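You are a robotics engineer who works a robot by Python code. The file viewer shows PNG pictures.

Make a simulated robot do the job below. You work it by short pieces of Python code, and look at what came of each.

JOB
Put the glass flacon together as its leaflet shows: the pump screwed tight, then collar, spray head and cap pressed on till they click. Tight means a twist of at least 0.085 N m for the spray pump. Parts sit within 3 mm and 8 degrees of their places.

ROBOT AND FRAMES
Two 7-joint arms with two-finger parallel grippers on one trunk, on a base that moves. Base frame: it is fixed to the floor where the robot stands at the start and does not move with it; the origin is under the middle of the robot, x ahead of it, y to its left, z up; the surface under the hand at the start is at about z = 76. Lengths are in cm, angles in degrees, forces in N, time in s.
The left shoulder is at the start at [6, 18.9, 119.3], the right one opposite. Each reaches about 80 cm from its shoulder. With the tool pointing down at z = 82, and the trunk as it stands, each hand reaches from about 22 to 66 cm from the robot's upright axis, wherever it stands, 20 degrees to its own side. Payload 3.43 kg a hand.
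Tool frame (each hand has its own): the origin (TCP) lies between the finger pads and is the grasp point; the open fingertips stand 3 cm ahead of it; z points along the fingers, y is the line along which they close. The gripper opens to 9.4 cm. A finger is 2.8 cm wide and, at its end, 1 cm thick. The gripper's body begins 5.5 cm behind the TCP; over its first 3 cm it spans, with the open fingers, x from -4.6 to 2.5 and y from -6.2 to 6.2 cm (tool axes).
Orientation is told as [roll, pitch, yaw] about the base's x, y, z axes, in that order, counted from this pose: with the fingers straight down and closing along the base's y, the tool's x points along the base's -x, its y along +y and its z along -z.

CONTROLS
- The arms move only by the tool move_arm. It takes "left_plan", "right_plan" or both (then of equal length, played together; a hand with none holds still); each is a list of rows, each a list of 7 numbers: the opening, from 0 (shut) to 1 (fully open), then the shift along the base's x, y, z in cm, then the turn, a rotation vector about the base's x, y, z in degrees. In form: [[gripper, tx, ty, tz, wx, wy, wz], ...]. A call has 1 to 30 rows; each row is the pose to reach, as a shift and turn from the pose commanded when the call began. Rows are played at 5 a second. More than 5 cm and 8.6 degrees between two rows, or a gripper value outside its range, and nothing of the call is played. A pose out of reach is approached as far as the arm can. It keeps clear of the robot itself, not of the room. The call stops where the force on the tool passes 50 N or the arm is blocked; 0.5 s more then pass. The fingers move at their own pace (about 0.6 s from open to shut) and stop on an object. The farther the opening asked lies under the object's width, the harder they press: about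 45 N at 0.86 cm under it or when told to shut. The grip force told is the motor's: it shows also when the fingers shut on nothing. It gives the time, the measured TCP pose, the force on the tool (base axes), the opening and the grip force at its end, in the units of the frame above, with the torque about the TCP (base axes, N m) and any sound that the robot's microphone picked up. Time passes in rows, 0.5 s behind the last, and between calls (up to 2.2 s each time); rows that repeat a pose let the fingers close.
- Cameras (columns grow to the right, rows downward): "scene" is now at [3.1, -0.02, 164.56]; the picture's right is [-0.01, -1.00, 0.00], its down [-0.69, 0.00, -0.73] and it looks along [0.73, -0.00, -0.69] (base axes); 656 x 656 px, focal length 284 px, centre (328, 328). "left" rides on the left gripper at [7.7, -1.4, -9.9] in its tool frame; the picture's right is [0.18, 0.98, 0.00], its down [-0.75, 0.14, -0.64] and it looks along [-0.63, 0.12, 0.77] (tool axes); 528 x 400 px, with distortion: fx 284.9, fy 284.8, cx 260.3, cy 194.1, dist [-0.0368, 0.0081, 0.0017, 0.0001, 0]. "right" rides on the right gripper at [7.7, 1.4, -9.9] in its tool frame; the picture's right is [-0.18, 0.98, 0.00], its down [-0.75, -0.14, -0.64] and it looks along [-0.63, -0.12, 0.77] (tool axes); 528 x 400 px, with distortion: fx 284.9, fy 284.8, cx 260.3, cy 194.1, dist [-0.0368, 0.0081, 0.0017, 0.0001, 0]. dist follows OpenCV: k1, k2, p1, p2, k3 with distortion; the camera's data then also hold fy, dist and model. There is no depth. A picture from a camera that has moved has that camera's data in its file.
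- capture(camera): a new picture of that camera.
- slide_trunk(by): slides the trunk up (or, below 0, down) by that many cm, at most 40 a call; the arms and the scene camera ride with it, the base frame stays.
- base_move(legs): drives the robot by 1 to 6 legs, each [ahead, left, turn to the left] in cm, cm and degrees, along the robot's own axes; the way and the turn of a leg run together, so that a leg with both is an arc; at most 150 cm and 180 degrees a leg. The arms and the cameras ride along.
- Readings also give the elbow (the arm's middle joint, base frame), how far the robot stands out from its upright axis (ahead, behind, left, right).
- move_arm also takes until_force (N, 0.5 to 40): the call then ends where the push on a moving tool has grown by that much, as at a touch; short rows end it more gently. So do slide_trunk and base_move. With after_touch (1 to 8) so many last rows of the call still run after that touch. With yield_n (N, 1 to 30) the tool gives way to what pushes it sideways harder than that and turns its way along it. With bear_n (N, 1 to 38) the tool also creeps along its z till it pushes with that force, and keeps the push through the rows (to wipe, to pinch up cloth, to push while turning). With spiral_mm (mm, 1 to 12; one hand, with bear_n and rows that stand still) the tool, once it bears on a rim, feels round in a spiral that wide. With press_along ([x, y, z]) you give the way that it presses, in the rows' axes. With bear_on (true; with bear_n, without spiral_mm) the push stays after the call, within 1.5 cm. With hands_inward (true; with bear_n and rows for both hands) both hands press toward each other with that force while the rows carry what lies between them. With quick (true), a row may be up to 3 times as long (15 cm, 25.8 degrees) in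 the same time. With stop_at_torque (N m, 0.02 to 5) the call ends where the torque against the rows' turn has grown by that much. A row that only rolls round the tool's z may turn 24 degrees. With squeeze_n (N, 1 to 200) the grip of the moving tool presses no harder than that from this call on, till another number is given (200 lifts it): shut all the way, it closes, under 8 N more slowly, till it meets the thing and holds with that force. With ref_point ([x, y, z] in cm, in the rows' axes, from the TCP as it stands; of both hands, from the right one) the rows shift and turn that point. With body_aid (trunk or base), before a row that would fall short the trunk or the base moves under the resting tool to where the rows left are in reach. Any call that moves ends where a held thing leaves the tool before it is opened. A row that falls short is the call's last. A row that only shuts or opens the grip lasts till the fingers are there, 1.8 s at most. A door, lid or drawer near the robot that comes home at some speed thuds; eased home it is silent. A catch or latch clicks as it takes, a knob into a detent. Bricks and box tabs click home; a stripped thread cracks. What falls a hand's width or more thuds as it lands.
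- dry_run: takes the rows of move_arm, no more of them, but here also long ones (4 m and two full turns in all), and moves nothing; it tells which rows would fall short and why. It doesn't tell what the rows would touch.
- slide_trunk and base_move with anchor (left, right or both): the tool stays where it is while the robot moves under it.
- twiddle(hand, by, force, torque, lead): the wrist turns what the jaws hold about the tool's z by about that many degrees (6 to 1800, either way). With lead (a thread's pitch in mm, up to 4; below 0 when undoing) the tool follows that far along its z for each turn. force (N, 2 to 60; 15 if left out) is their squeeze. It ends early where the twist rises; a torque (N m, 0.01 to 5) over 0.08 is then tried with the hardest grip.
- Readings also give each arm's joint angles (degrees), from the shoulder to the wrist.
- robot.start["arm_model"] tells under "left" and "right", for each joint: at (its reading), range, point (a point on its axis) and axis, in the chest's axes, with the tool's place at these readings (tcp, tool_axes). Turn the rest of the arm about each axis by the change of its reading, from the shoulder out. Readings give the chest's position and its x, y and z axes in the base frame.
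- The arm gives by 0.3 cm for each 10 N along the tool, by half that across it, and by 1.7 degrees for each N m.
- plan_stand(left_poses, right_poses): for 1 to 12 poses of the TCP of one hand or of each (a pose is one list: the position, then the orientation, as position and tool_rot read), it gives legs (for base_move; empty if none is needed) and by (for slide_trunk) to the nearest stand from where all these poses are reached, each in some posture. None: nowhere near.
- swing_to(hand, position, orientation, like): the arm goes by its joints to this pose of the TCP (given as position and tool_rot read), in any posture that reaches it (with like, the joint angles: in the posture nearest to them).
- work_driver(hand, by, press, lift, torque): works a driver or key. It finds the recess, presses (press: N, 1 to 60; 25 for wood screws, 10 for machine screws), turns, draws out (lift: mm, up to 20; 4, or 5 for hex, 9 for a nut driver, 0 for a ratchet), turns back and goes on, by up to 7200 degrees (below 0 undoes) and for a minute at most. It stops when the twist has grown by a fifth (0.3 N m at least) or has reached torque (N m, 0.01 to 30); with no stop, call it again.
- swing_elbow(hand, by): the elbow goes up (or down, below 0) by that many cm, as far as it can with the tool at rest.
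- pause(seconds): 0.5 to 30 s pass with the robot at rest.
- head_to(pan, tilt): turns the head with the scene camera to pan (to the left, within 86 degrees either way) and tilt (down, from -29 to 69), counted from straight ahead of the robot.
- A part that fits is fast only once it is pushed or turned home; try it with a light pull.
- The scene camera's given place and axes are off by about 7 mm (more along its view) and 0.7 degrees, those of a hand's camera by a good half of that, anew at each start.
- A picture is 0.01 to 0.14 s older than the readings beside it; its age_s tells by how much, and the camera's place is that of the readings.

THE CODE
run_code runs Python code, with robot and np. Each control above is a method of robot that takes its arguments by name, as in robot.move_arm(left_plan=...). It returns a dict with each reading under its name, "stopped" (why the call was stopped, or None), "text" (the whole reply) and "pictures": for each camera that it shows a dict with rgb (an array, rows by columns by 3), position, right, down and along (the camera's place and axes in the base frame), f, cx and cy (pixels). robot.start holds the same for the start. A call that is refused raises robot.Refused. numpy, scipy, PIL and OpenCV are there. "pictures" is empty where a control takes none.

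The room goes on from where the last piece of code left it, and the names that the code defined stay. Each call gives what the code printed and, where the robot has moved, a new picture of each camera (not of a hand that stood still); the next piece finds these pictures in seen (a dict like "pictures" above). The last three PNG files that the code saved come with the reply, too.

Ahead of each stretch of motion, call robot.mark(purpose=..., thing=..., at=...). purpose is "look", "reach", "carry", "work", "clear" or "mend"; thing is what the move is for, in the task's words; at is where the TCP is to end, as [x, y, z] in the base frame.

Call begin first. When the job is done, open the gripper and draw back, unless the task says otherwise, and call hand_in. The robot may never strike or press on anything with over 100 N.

Request:
begin()

```text
The code runs in /workdir/runs/start0.
time: 0.0
left_position: [40.69, 17.47, 95.25]
left_tool_rot: [-0.1, 0.0, -0.1]
left_contact_force: [0.9, 0.2, -0.5]
left_torque: [0.0, 0.02, -0.03]
left_gripper_width: 9.4
left_grip_force: 0.1
left_joint angles: [-2.4, 26.6, 27.6, 105.8, 0.0, 20.1, 2.4]
left_elbow: [28.12, 17.83, 140.22]
right_position: [33.25, -10.54, 97.72]
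right_tool_rot: [0.1, 0.1, 0.0]
right_contact_force: [0.6, 0.3, 0.1]
right_torque: [-0.01, 0.01, -0.01]
right_gripper_width: 9.39
right_grip_force: 0.0
right_joint angles: [-16.7, 17.1, 26.8, 121.4, 0.0, 14.7, 16.8]
right_elbow: [23.45, -13.73, 143.51]
trunk travel left (down, up): [-76.5, 22.5]
robot x, y, heading: [-0.22, -0.16, 0.2]
stands out: [45.3, 23.0, 25.7, 27.0]
chest position: [0.11, -0.04, 119.32]
chest axes: [[1.0, 0.0, -0.0015], [0.0, 1.0, -0.0002], [0.0015, 0.0002, 1.0]]
head pan, tilt: [-0.3, 43.3]
at 0 s; pictures: scene, right, left
```

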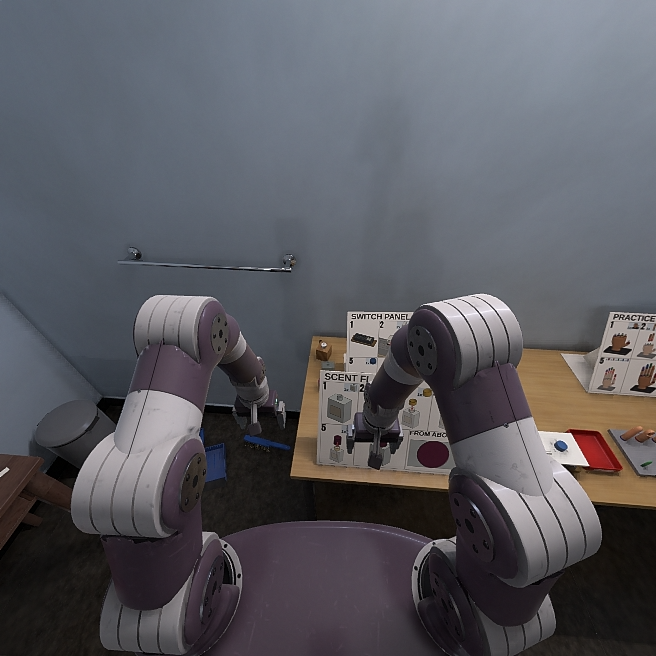

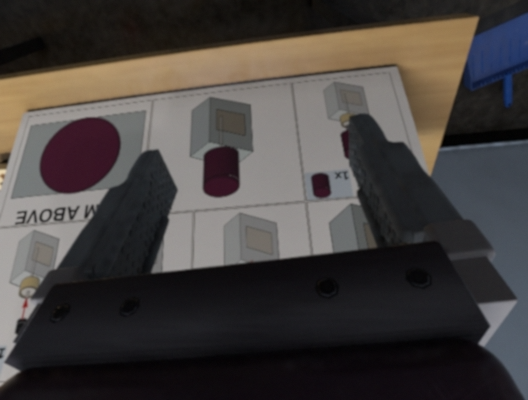

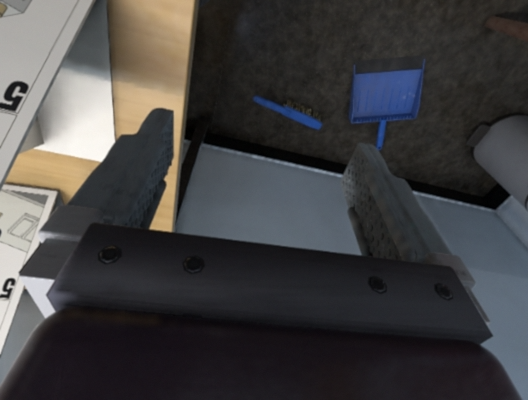

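```python
from PIL import Image
import cv2
print(robot.start.keys())
print(robot.start['arm_model'])
p=robot.start['pictures']['scene']
print({k:v for k,v in p.items() if k!='rgb'})
def crop(p,x0,y0,x1,y1,s,name):
    im=Image.fromarray(p['rgb'][y0:y1,x0:x1]).resize((int((x1-x0)*s),int((y1-y0)*s)),Image.LANCZOS); im.save(name)
crop(p,280,280,656,530,3.5,'a.png')
```

```text
dict_keys(['stopped', 'text', 'time', 'left_position', 'left_tool_rot', 'left_contact_force', 'left_torque', 'left_gripper_width', 'left_grip_force', 'left_joint angles', 'left_elbow', 'right_position', 'right_tool_rot', 'right_contact_force', 'right_torque', 'right_gripper_width', 'right_grip_force', 'right_joint angles', 'right_elbow', 'trunk travel left (down, up)', 'robot x, y, heading', 'stands out', 'chest position', 'chest axes', 'head pan, tilt', 'pictures', 'arm_model'])
{'left': {'at': [-2.39, 26.56, 27.55, 105.76, -0.01, 20.1, 2.39], 'range': [[-129.0, 129.0], [-18.0, 155.0], [-26.0, 95.0], [2.0, 147.0], [-164.0, 164.0], [-115.0, 55.0], [-172.0, 172.0]], 'point': [[5.84, 18.86, -9.95], [5.82, 18.86, 0.05], [12.89, 18.56, 14.26], [27.77, 17.94, 20.78], [34.0, 17.68, 13.86], [40.35, 17.42, -3.4], [40.37, 17.42, -10.4]], 'axis': [[-0.0015, -0.0002, 1.0], [0.0416, 0.9991, 0.0003], [0.0416, 0.9991, 0.0003], [0.0416, 0.9991, 0.0003], [-0.3452, 0.0141, 0.9384], [0.0418, 0.9991, 0.0003], [-0.002, -0.0002, 1.0]], 'slides': [False, False, False, False, False, False, False], 'tcp': [40.39, 17.43, -23.9], 'tool_axes': [[-1.0, 0.0, -0.002], [0.0, 1.0, 0.0002], [0.002, 0.0002, -1.0]]}, 'right': {'at': [-16.74, 17.09, 26.81, 121.42, -0.03, 14.65, 16.76], 'range': [[-129.0, 129.0], [-18.0, 155.0], [-26.0, 95.0], [2.0, 147.0], [-164.0, 164.0], [-115.0, 55.0], [-172.0, 172.0]], 'point': [[5.84, -18.91, -9.95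], [5.82, -18.91, 0.05], [10.27, -17.57, 15.23], [23.19, -13.68, 24.28], [28.51, -12.08, 16.8], [33.0, -10.74, -0.99], [33.01, -10.73, -7.99]], 'axis': [[0.0015, 0.0002, -1.0], [-0.288, 0.9576, -0.0002], [-0.288, 0.9576, -0.0002], [-0.288, 0.9576, -0.0002], [0.244, 0.0731, -0.967], [-0.2885, 0.9575, -0.0004], [0.0019, 0.0002, -1.0]], 'slides': [False, False, False, False, False, False, False], 'tcp': [33.04, -10.73, -21.49], 'tool_axes': [[-1.0, -0.0001, -0.0019], [-0.0001, 1.0, 0.0002], [0.0019, 0.0002, -1.0]]}}
{'position': array([ 3.1000e+00, -2.0000e-02,  1.6456e+02]), 'right': array([-6.1e-03, -1.0e+00,  2.0e-04]), 'down': array([-0.6873,  0.004 , -0.7263]), 'along': array([ 0.7263, -0.0046, -0.6873]), 'f': 284.1, 'cx': 328.0, 'cy': 328.0, 'age_s': 0.045}
at 0 s; pictures: a.png
```

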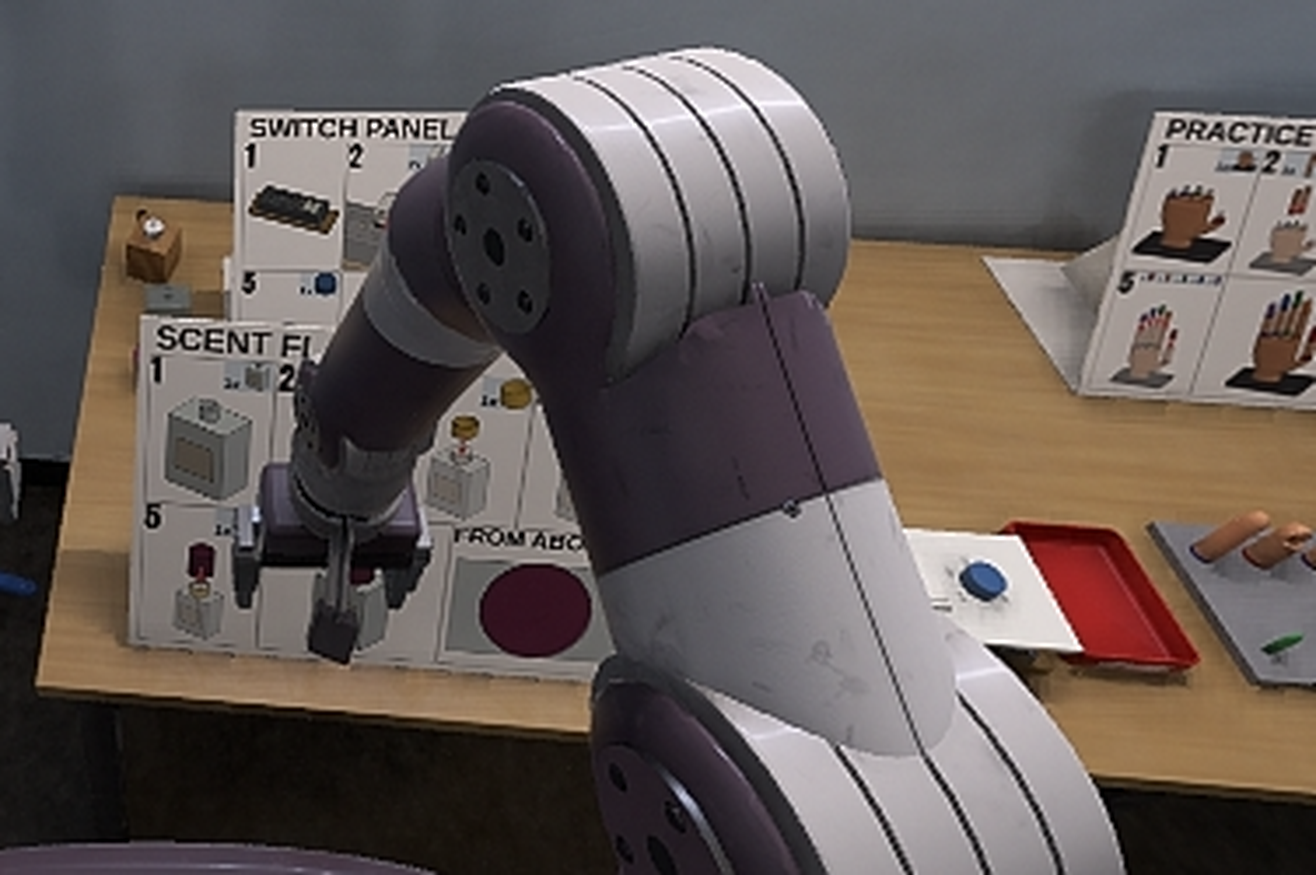

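```python
robot.mark(purpose="look", thing="flacon parts on the table", at=robot.start['right_position'])
r=robot.head_to(pan=-50,tilt=42)
print(r['text'])
```

```text
time: 1.6
left_position: [40.69, 17.48, 95.27]
left_tool_rot: [-0.1, 0.0, -0.1]
left_contact_force: [0.6, -0.3, -0.4]
left_torque: [-0.01, -0.05, -0.04]
left_gripper_width: 9.4
left_grip_force: 0.1
left_joint angles: [-2.3, 26.6, 27.5, 105.7, 0.0, 20.2, 2.3]
left_elbow: [28.12, 17.83, 140.22]
right_position: [33.25, -10.52, 97.74]
right_tool_rot: [0.1, 0.1, 0.0]
right_contact_force: [0.3, 0.0, 0.3]
right_torque: [0.0, -0.02, -0.01]
right_gripper_width: 9.39
right_grip_force: 0.2
right_joint angles: [-16.8, 17.1, 26.8, 121.4, 0.0, 14.8, 16.8]
right_elbow: [23.45, -13.73, 143.51]
trunk travel left (down, up): [-76.5, 22.5]
robot x, y, heading: [-0.22, -0.16, 0.2]
stands out: [45.3, 23.0, 25.7, 27.0]
chest position: [0.11, -0.04, 119.32]
chest axes: [[1.0, 0.0, -0.0015], [0.0, 1.0, -0.0002], [0.0015, 0.0002, 1.0]]
head pan, tilt: [-50.0, 42.0]
at 2 s; pictures: scene
```

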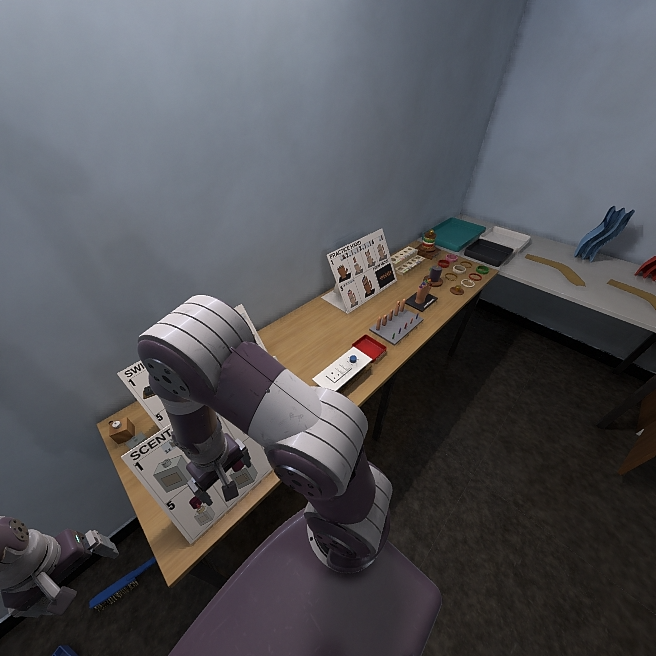

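```python
p=seen['scene']
crop(p,300,190,560,410,5,'a.png')
crop(p,80,340,320,600,4,'b.png')
```

```text
at 2 s; pictures: a.png, b.png
```

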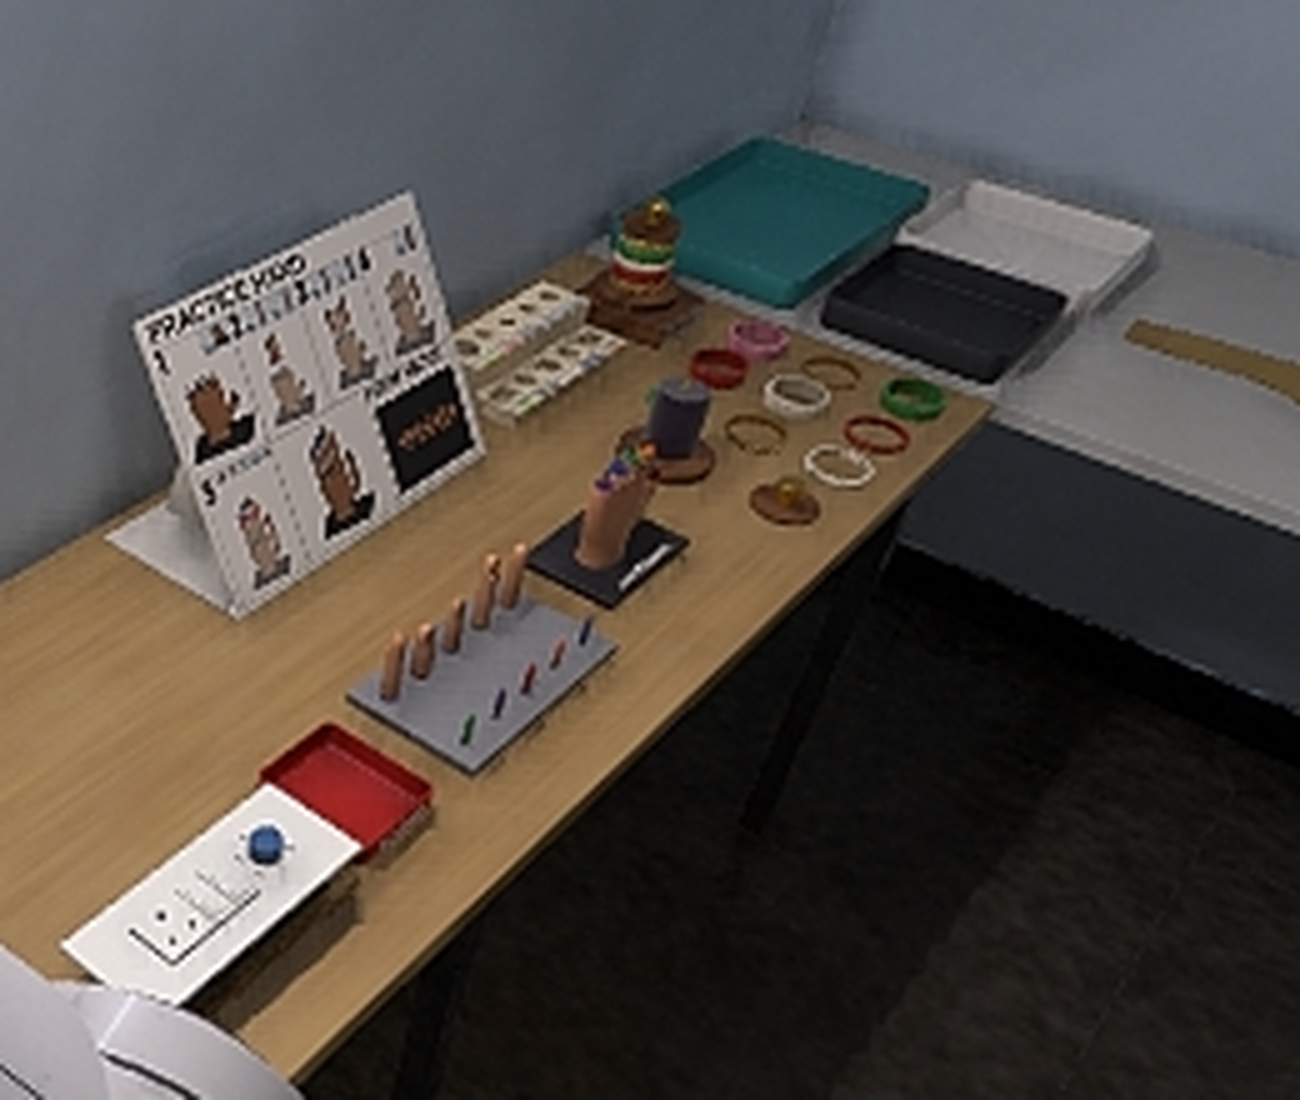

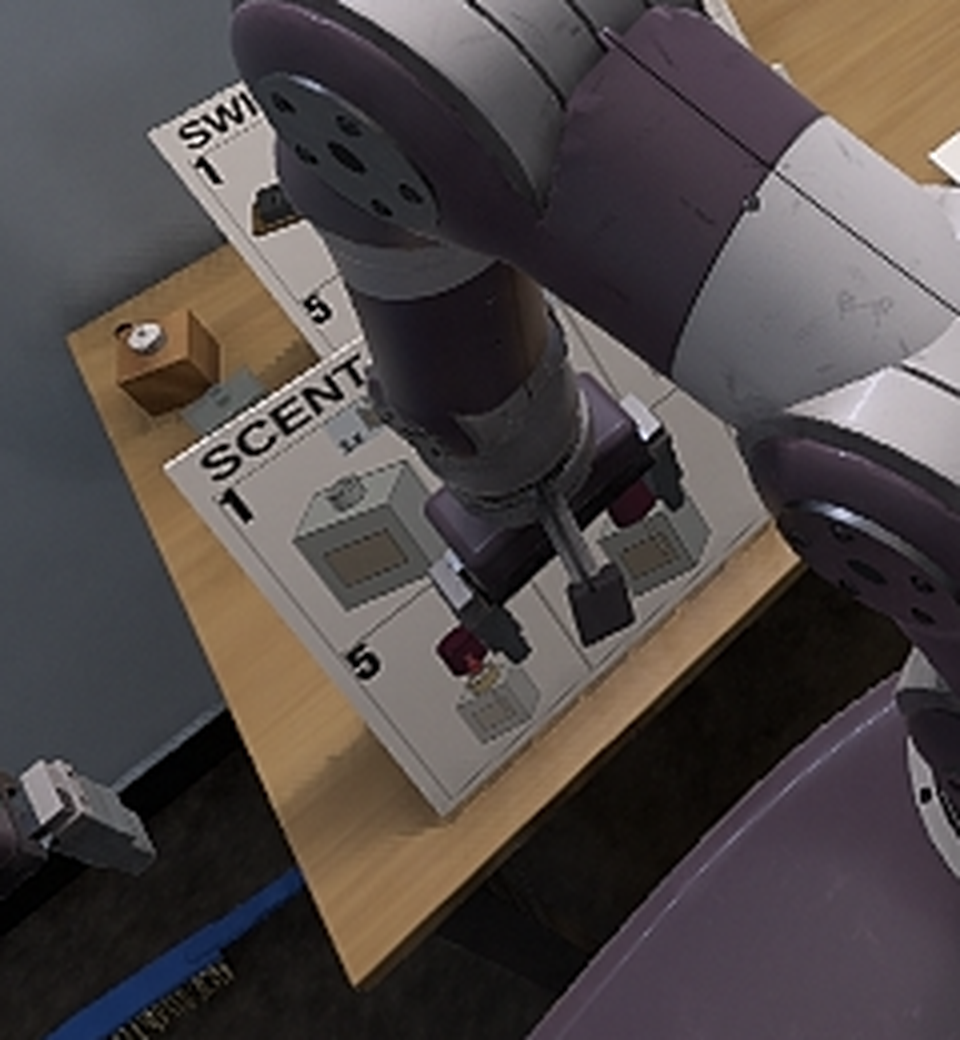

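```python
S0=robot.start['pictures']['scene']; S1=seen['scene']
L0=robot.start['pictures']['left']; R0=robot.start['pictures']['right']
robot.mark(purpose="look", thing="floor beside the table's left end", at=robot.start['left_position'])
r=robot.head_to(pan=45,tilt=55)
print({k:v for k,v in L0.items() if k!='rgb'})
```

```text
{'position': array([ 33.  ,  16.07, 105.15]), 'right': array([-1.824e-01,  9.832e-01,  7.000e-04]), 'down': array([0.7551, 0.1395, 0.6407]), 'along': array([ 0.6299,  0.1173, -0.7678]), 'f': 284.9, 'cx': 260.3, 'cy': 194.1, 'fy': 284.8, 'dist': array([-0.0368,  0.0081,  0.0017,  0.0001,  0.    ]), 'model': 'radial', 'age_s': 0.025}
at 4 s; pictures: scene
```

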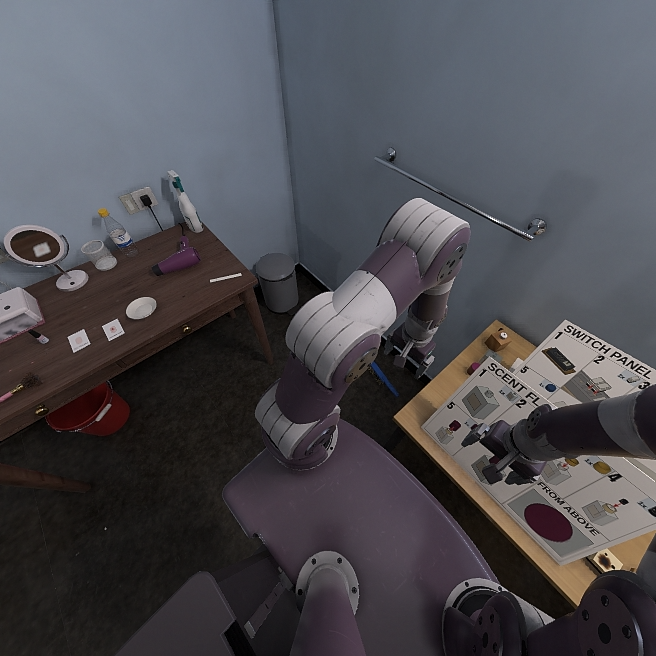

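```python
S2=seen['scene']
crop(S2,400,290,656,600,4,'a.png')
def ray(p,u,v):
    if 'dist' in p:
        K=np.array([[p['f'],0,p['cx']],[0,p['fy'],p['cy']],[0,0,1]])
        x,y=cv2.undistortPoints(np.array([[[u,v]]],float),K,np.array(p['dist']))[0,0]
    else:
        x,y=(u-p['cx'])/p['f'],(v-p['cy'])/p['f']
    d=np.array(p['along'])+x*np.array(p['right'])+y*np.array(p['down'])
    return np.array(p['position'],float),d/np.linalg.norm(d)
def onz(p,u,v,z):
    o,d=ray(p,u,v); return o+d*(z-o[2])/d[2]
def proj(p,P):
    P=np.array(P,float)-p['position']
    x,y,z=P@p['right'],P@p['down'],P@p['along']
    x=x/z;y=y/z
    if 'dist' in p:
        k1,k2,p1,p2,k3=p['dist'];r2=x*x+y*y;k=1+k1*r2+k2*r2**2+k3*r2**3
        x,y=x*k+2*p1*x*y+p2*(r2+2*x*x),y*k+p1*(r2+2*y*y)+2*p2*x*y
        return np.stack([p['cx']+p['f']*x,p['cy']+p['fy']*y],-1)
    return np.stack([p['cx']+p['f']*x,p['cy']+p['f']*y],-1)
def tri(obs):
    A=np.zeros((3,3));b=np.zeros(3)
    for p,u,v in obs:
        o,d=ray(p,u,v);M=np.eye(3)-np.outer(d,d);A+=M;b+=M@o
    P=np.linalg.solve(A,b)
    return P,[np.round(proj(p,P)-[u,v],1) for p,u,v in obs]
np.set_printoptions(precision=2,suppress=True)
for n,p,u,v,z in [('tbl FL',S0,290.5,476,76),('tbl BL',S0,312.5,336,76),('tbl F',S0,650,505,76),('tbl FL2',S2,394,417,76),('tbl BL2',S2,497,320,76),
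 ('leaf BL',S0,317,464,76),('brush a',S0,244,437,1),('brush b',S0,290,447,1),('pan',S0,226,478,0),('pan',S0,224,444,0),('wall',S0,220,412,0),('wall',S0,300,421,0),
 ('desk c',S2,256,279,75),('desk',S2,0,425,75),('desk leg',S2,270,363,0),('bin',S2,282,312,0),('bucket',S2,110,432,0),('stool',S2,90,488,0),
 ('Lpan',L0,352,60,0),('Lpan',L0,425,58,0),('Lbrush',L0,252,98,1),('Lbrush',L0,321,126,1)]:
    print(n,onz(p,u,v,z))
print(S2['position'],S1['position'])
```

```text
tbl FL [33.77 10.74 76.  ]
tbl BL [91.6   6.25 76.  ]
tbl F [ 25.73 -88.26  76.  ]
tbl FL2 [33.35 10.75 76.  ]
tbl BL2 [90.64  5.76 76.  ]
leaf BL [37.11  3.06 76.  ]
brush a [81.73 49.52  1.  ]
brush b [75.55 21.56  1.  ]
pan [59.28 54.77  0.  ]
pan [78.01 60.71  0.  ]
wall [98.94 68.7   0.  ]
wall [92.38 16.93  0.  ]
desk c [39.27 89.07 75.  ]
desk [-53.28  94.17  75.  ]
desk leg [34.14 93.16  0.  ]
bin [ 66.34 119.99   0.  ]
bucket [-55.93 122.01   0.  ]
stool [-73.83 101.26   0.  ]
Lpan [53.55 52.43  0.  ]
Lpan [47.9 77.3  0. ]
Lbrush [73.06 20.42  1.  ]
Lbrush [79.26 49.31  1.  ]
[ -0.33   5.47 162.88] [  0.02  -6.84 164.78]
at 4 s; pictures: a.png
```

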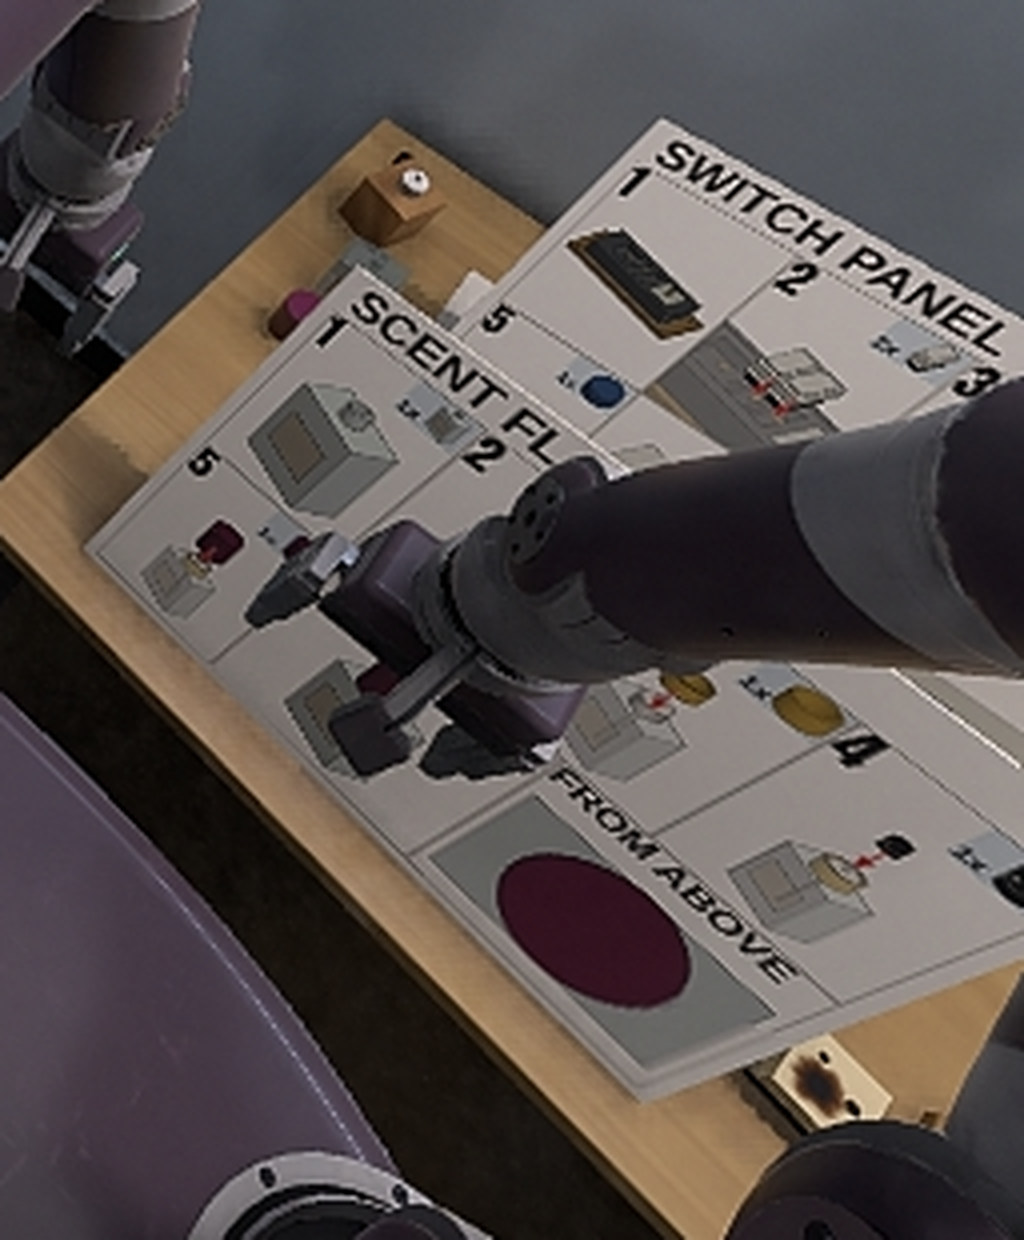

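```python
print('leaf TL',tri([(S0,320.3,370.3),(S1,120.8,456.5),(S2,489,356)]))
print('switch TL',tri([(S0,347.3,311.5),(S1,117,372.5),(S2,565,319)]))
print('pump',tri([(S0,323.7,344.5),(S1,116,424),(S2,503.8,335)]))
for z in (15,25,35,45):
    print(z,onz(S2,203,571,z),onz(S2,118,655,z),onz(S2,238,625,z))
print('chest',onz(S0,328,521,110),onz(S2,222,490,110))
g=(255*(S2['rgb']/255.)**0.6).astype(np.uint8)
crop({'rgb':g},80,400,400,656,3.5,'a.png')
for P in ([70,0,90],):
    print(robot.plan_stand(left_poses=[[81,1,90,0,0,-45],[70,0,90,0,0,-45]],right_poses=[[70,0,90,0,0,-45]]))
```

```text
leaf TL (array([54.95,  1.79, 98.55]), [array([ 0.4, -0.2]), array([0.7, 1.2]), array([ 0.4, -1. ])])
switch TL (array([82.2 , -7.75, 98.06]), [array([ 0.6, -0.3]), array([0.7, 1.6]), array([ 0.6, -1.4])])
pump (array([84.47,  1.04, 78.05]), [array([0.5, 0.1]), array([0.5, 1.1]), array([ 0.4, -1.2])])
15 [-45.8   30.44  15.  ] [-78.91  31.56  15.  ] [-44.68   7.96  15.  ]
25 [-42.73  28.75  25.  ] [-73.6  29.8  25. ] [-41.69   7.79  25.  ]
35 [-39.65  27.06  35.  ] [-68.28  28.03  35.  ] [-38.69   7.62  35.  ]
45 [-36.58  25.37  45.  ] [-62.97  26.27  45.  ] [-35.69   7.45  45.  ]
chest [ 15.09  -0.11 110.  ] [ -9.1   21.12 110.  ]
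{'stopped': None, 'text': 'legs: [[37.5, 45.0, 0.0], [0.0, 0.0, -60.0]]\nby: 0.0', 'legs': [[37.5, 45.0, 0.0], [0.0, 0.0, -60.0]], 'by': 0.0, 'pictures': {}}
at 4 s; pictures: scene, a.png
```

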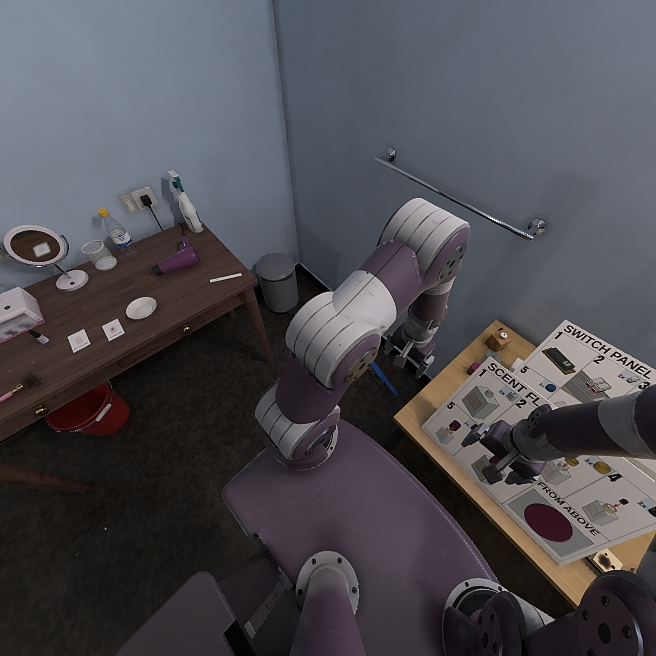

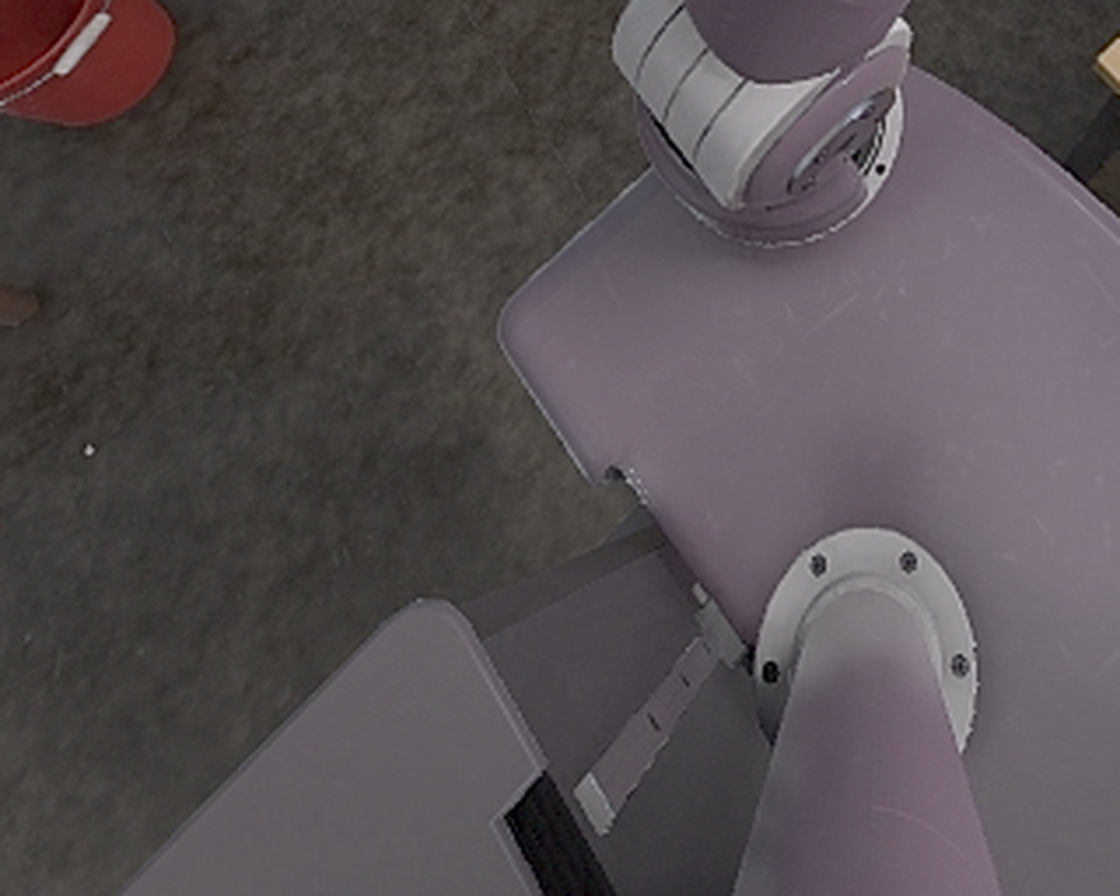

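```python
robot.mark(purpose="reach", thing="flacon parts at the table's left end", at=[42.3,28.5,97.7])
r=robot.base_move(legs=[[8,40,0]])
print(r['stopped'],r['robot x, y, heading'])
r=robot.head_to(pan=-40,tilt=48)
print(r['text'])
```

```text
None [8.5, 40.34, -0.3]
time: 8.7
left_position: [49.1, 57.67, 95.3]
left_tool_rot: [0.0, 0.1, -0.4]
left_contact_force: [0.0, 0.7, -0.3]
left_torque: [0.0, -0.03, -0.02]
left_gripper_width: 9.4
left_grip_force: 0.1
left_joint angles: [-2.3, 26.6, 27.5, 105.7, 0.0, 20.2, 2.3]
left_elbow: [36.47, 58.3, 140.11]
right_position: [41.38, 29.56, 97.76]
right_tool_rot: [0.0, 0.0, -0.3]
right_contact_force: [0.0, 0.1, 0.9]
right_torque: [0.02, -0.01, 0.0]
right_gripper_width: 9.39
right_grip_force: 0.1
right_joint angles: [-16.8, 17.1, 26.8, 121.4, 0.0, 14.8, 16.8]
right_elbow: [31.59, 26.96, 143.5]
trunk travel left (down, up): [-76.5, 22.5]
robot x, y, heading: [8.5, 40.34, -0.3]
stands out: [45.3, 23.0, 25.7, 27.0]
chest position: [8.54, 40.37, 119.35]
chest axes: [[1.0, -0.0049, -0.0015], [0.0049, 1.0, -0.0002], [0.0015, 0.0002, 1.0]]
head pan, tilt: [-40.1, 48.1]
at 9 s; pictures: scene, right, left
```

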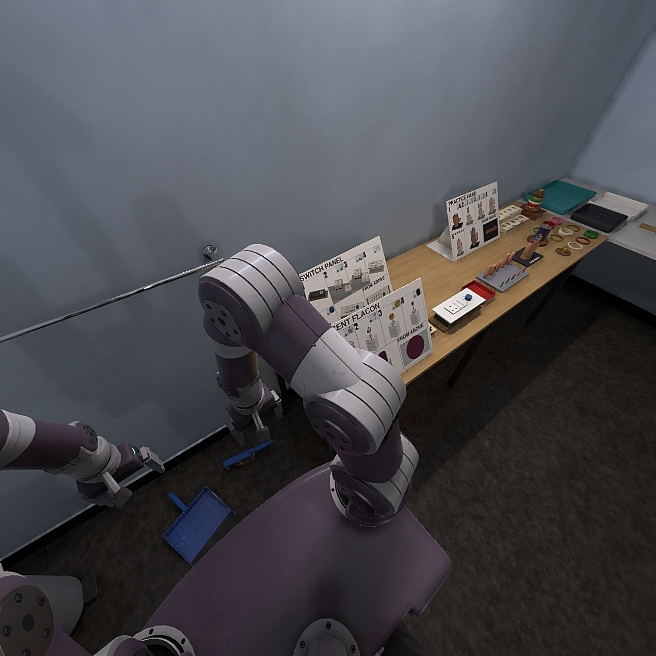

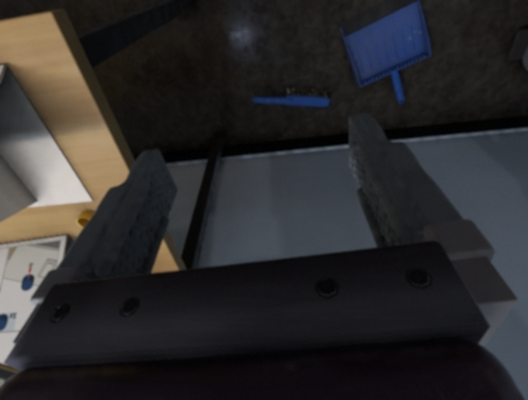

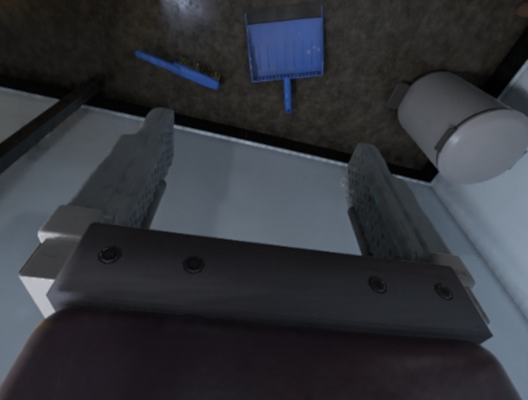

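```python
S3=seen['scene'];R3=seen['right'];L3=seen['left']
crop(S3,320,265,450,385,9,'a.png')
def gam(p,g=0.6): return {'rgb':(255*(p['rgb']/255.)**g).astype(np.uint8)}
crop(gam(R3),0,0,528,300,2.5,'b.png')
crop(gam(L3),0,0,528,200,2.5,'c.png')
for n,p,u,v,z in [('pan',R3,341,29,0),('pan',L3,246,12,0),('pan',L3,322,3,0),('pan',S3,236,516,0),('pan',S3,190,565,0),('brush',R3,252,100,1),('brush',L3,135,53,1),('brush',L3,218,86,1),
 ('tblFL',R3,52,12,76),('tblL',R3,128,165,76),('collar',R3,86,220,76),('leg',R3,188,5,0),('legB',R3,216,143,0),('standBL',R3,91,201,76),('standFL',R3,5,64,76)]:
    print(n,onz(p,u,v,z))
print('rail',tri([(S0,293,269),(S3,221,261)]),tri([(S0,289,260),(S3,210,251)]))
print('sw TR',onz(S3,379,236,98.5),'sc TR',onz(S3,420,278,99),'sc BR',onz(S3,431,353,76))
```

```text
pan [56.15 54.26  0.  ]
pan [54.53 53.96  0.  ]
pan [47.82 76.9   0.  ]
pan [56.09 53.32  0.  ]
pan [52.78 77.68  0.  ]
brush [74.31 19.95  1.  ]
brush [72.81 18.46  1.  ]
brush [79.25 47.41  1.  ]
tblFL [33.46 10.62 76.  ]
tblL [51.4  9.5 76. ]
collar [59.79 -2.21 76.  ]
leg [39.89  6.2   0.  ]
legB [90.29  0.75  0.  ]
standBL [56.29  0.86 76.  ]
standFL [36.66  2.54 76.  ]
rail (array([ 88.7 ,  11.63, 111.33]), [array([-0.1,  1.1]), array([-0.5, -1.2])]) (array([ 91.59,  13.05, 113.66]), [array([ 0. , -0.1]), array([0.1, 0.1])])
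sw TR [ 80.05 -54.73  98.5 ] sc TR [ 50.06 -44.06  99.  ] sc BR [ 33.29 -37.93  76.  ]
at 9 s; pictures: a.png, b.png, c.png
```

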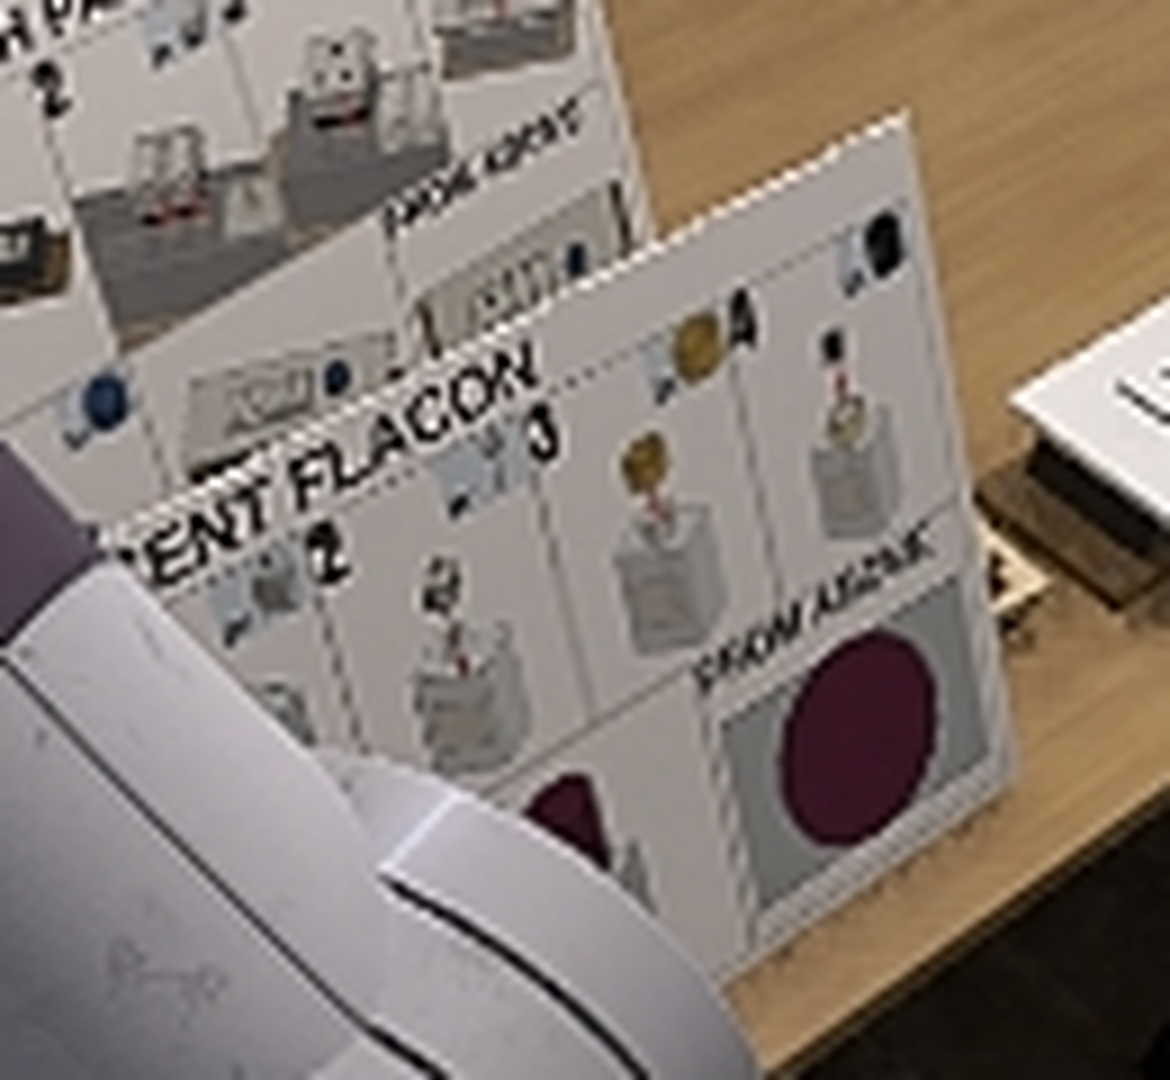

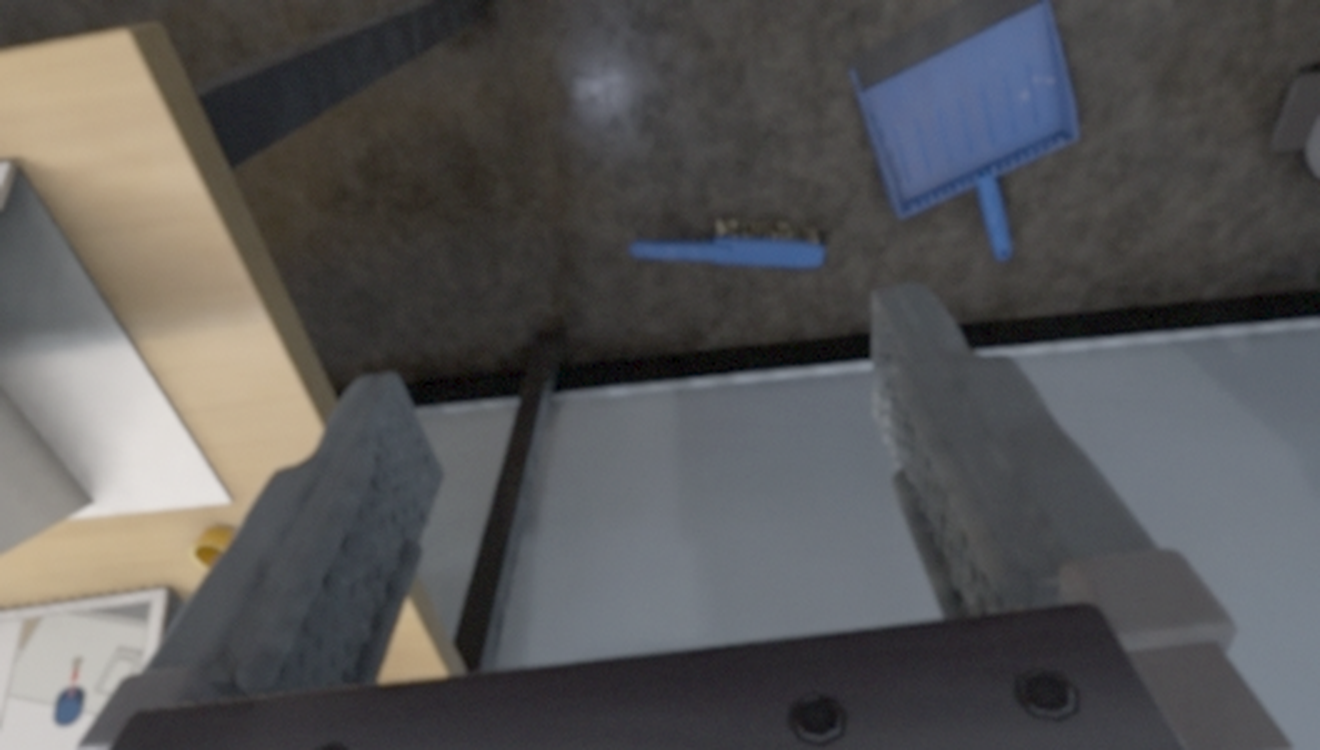

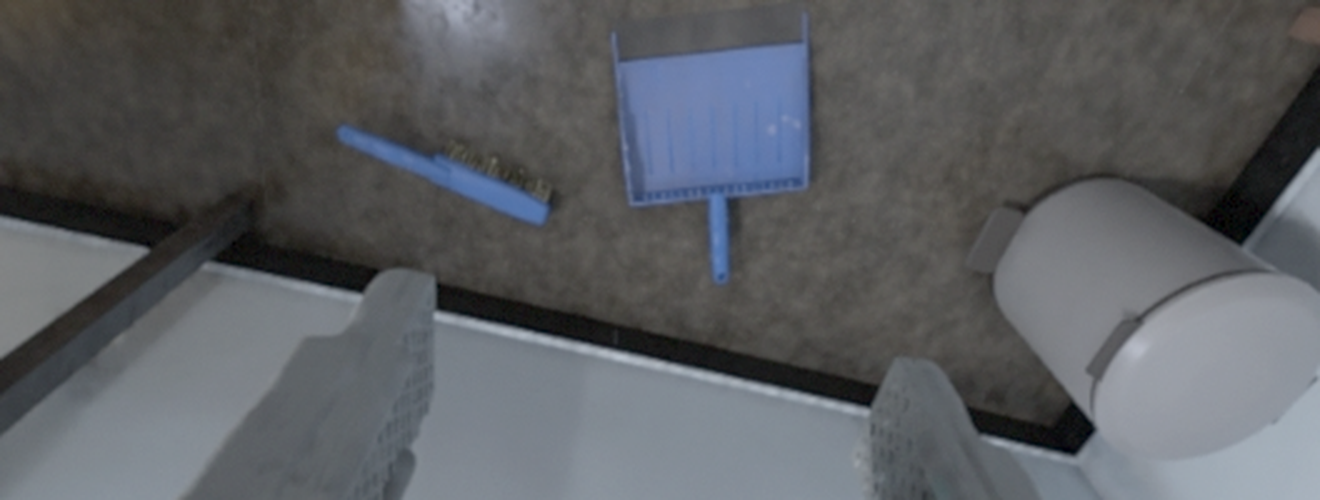

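```python
from scipy.spatial.transform import Rotation as Rot
RB=np.diag([-1.,1,-1])
def rpy2R(a): return Rot.from_euler('xyz',a,degrees=True).as_matrix()@RB
def R2rpy(R): return Rot.from_matrix(R@RB.T).as_euler('xyz',degrees=True)
st={}
def upd(r):
    for k,v in r.items():
        if k not in('pictures','text'): st[k]=v
    return r
upd(r)
def pose(h): return np.array(st[h+'_position'],float),rpy2R(st[h+'_tool_rot'])
grip={'left':1.0,'right':1.0}
def rows_for(h,wps,step=4.0,ang=8.0,n=None):
    # wps: list of (pos,R or rpy or None,grip or None)
    p0,R0_=pose(h);p,R,g=p0,R0_,grip[h];rows=[]
    for (q,Q,g2) in wps:
        q=np.array(q,float)
        Q=R if Q is None else (rpy2R(Q) if np.ndim(Q)==1 else Q)
        g2=g if g2 is None else g2
        rv=Rot.from_matrix(Q@R.T).as_rotvec()
        k=max(1,int(np.ceil(max(np.linalg.norm(q-p)/step,np.degrees(np.linalg.norm(rv))/ang))))
        if n: k=n
        for i in range(1,k+1):
            s=i/k
            Ri=Rot.from_rotvec(rv*s).as_matrix()@R
            rows.append([float(g+(g2-g)*s)]+[float(x) for x in (p+(q-p)*s-p0)]+[float(x) for x in Rot.from_matrix(Ri@R0_.T).as_rotvec(degrees=True)])
        p,R,g=q,Q,g2
    return rows
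def show(r,hs=('left','right')):
    print('t',r.get('time'),'stopped:',r['stopped'],[ (k,v) for k,v in r.items() if 'sound' in k or 'hear' in k])
    for h in hs:
        print(' ',h,r[h+'_position'],r[h+'_tool_rot'],'F',r[h+'_contact_force'],'T',r[h+'_torque'],'w',r[h+'_gripper_width'],'gf',r[h+'_grip_force'],'q',r[h+'_joint angles'])
def go(h,wps,step=4.0,ang=8.0,n=None,dry=False,**kw):
    rows=rows_for(h,wps,step,ang,n)
    if dry:
        print(len(rows),robot.dry_run(**{h+'_plan':rows})['text']);return
    r=upd(robot.move_arm(**{h+'_plan':rows},**kw));grip[h]=rows[-1][0];show(r,(h,));return r
go('right',[([52,20,100],[0,0,-80],None)],dry=True)
robot.mark(purpose="reach", thing="flacon parts", at=[52,20,100])
r=go('right',[([52,20,100],[0,0,-80],None)])
```

```text
10 every row is in reach
t 11.4 stopped: None []
  right [52.14, 20.04, 100.06] [-0.3, 0.1, -79.8] F [-0.2, 0.9, 0.7] T [-0.02, 0.01, -0.03] w 9.39 gf 0.0 q [2.1, 27.1, 19.0, 103.0, 0.2, 31.0, 77.4]
at 11 s; pictures: scene, right
```

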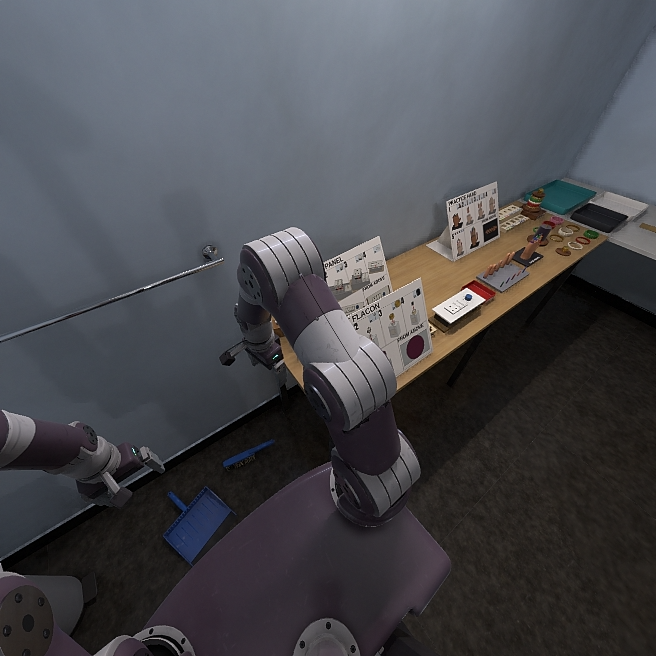

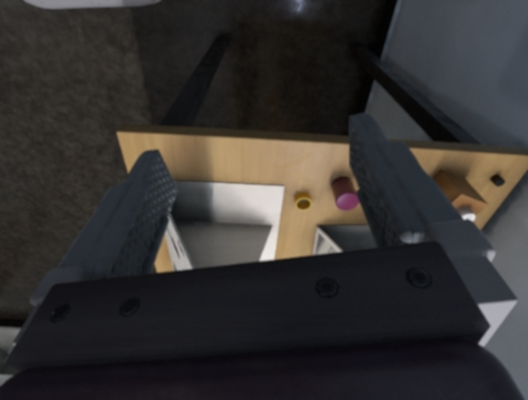

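```python
R4=seen['right']
crop(gam(R4),0,0,300,80,4,'a.png')
crop(R4,270,110,528,270,5,'b.png')
for z in (10,20,30):
    print(z,[onz(R4,u,v,z) for u,v in[(24,1),(35,7),(140,6),(160,0)]])
for n,u,v,z in [('collar',303,201,77),('cap top',347,201,79.5),('cap bot',342,187,76),('neck',411,237,84),('pump',467,215,82),('head',497,180,76.5),('tblBL',527,155,76),('stand',283,186,76),('swstand',317,226,76)]:
    print(n,onz(R4,u,v,z))
print(tri([(S0,323.7,344.5),(S1,116,424),(S2,503.8,335),(R4,467,215)]))
print(tri([(S0,328,365),(S1,136,440),(R4,411,237)]))
```

```text
10 [array([-18.6 ,  20.39,  10.  ]), array([-16.03,  18.78,  10.  ]), array([16.01, 18.13, 10.  ]), array([22.36, 19.51, 10.  ])]
20 [array([-11.51,  21.14,  20.  ]), array([-9.2 , 19.68, 20.  ]), array([19.64, 19.1 , 20.  ]), array([25.35, 20.34, 20.  ])]
30 [array([-4.43, 21.89, 30.  ]), array([-2.37, 20.59, 30.  ]), array([23.26, 20.08, 30.  ]), array([28.35, 21.18, 30.  ])]
collar [58.51 -1.11 77.  ]
cap top [64.33  1.03 79.5 ]
cap bot [64.42  0.81 76.  ]
neck [72.62 -1.65 84.  ]
pump [80.6   0.54 82.  ]
head [87.44  2.44 76.5 ]
tblBL [90.03  6.53 76.  ]
stand [55.4   1.06 76.  ]
swstand [61.6  -7.72 76.  ]
(array([80.27,  0.95, 82.37]), [array([0.6, 0.3]), array([-0.5,  1.8]), array([ 1.4, -0.8]), array([ 0.5, -0.3])])
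(array([70.68, -0.85, 83.41]), [array([ 1.1, -3.2]), array([-2.7, -1.2]), array([-13.8,  -7.1])])
at 11 s; pictures: a.png, b.png
```

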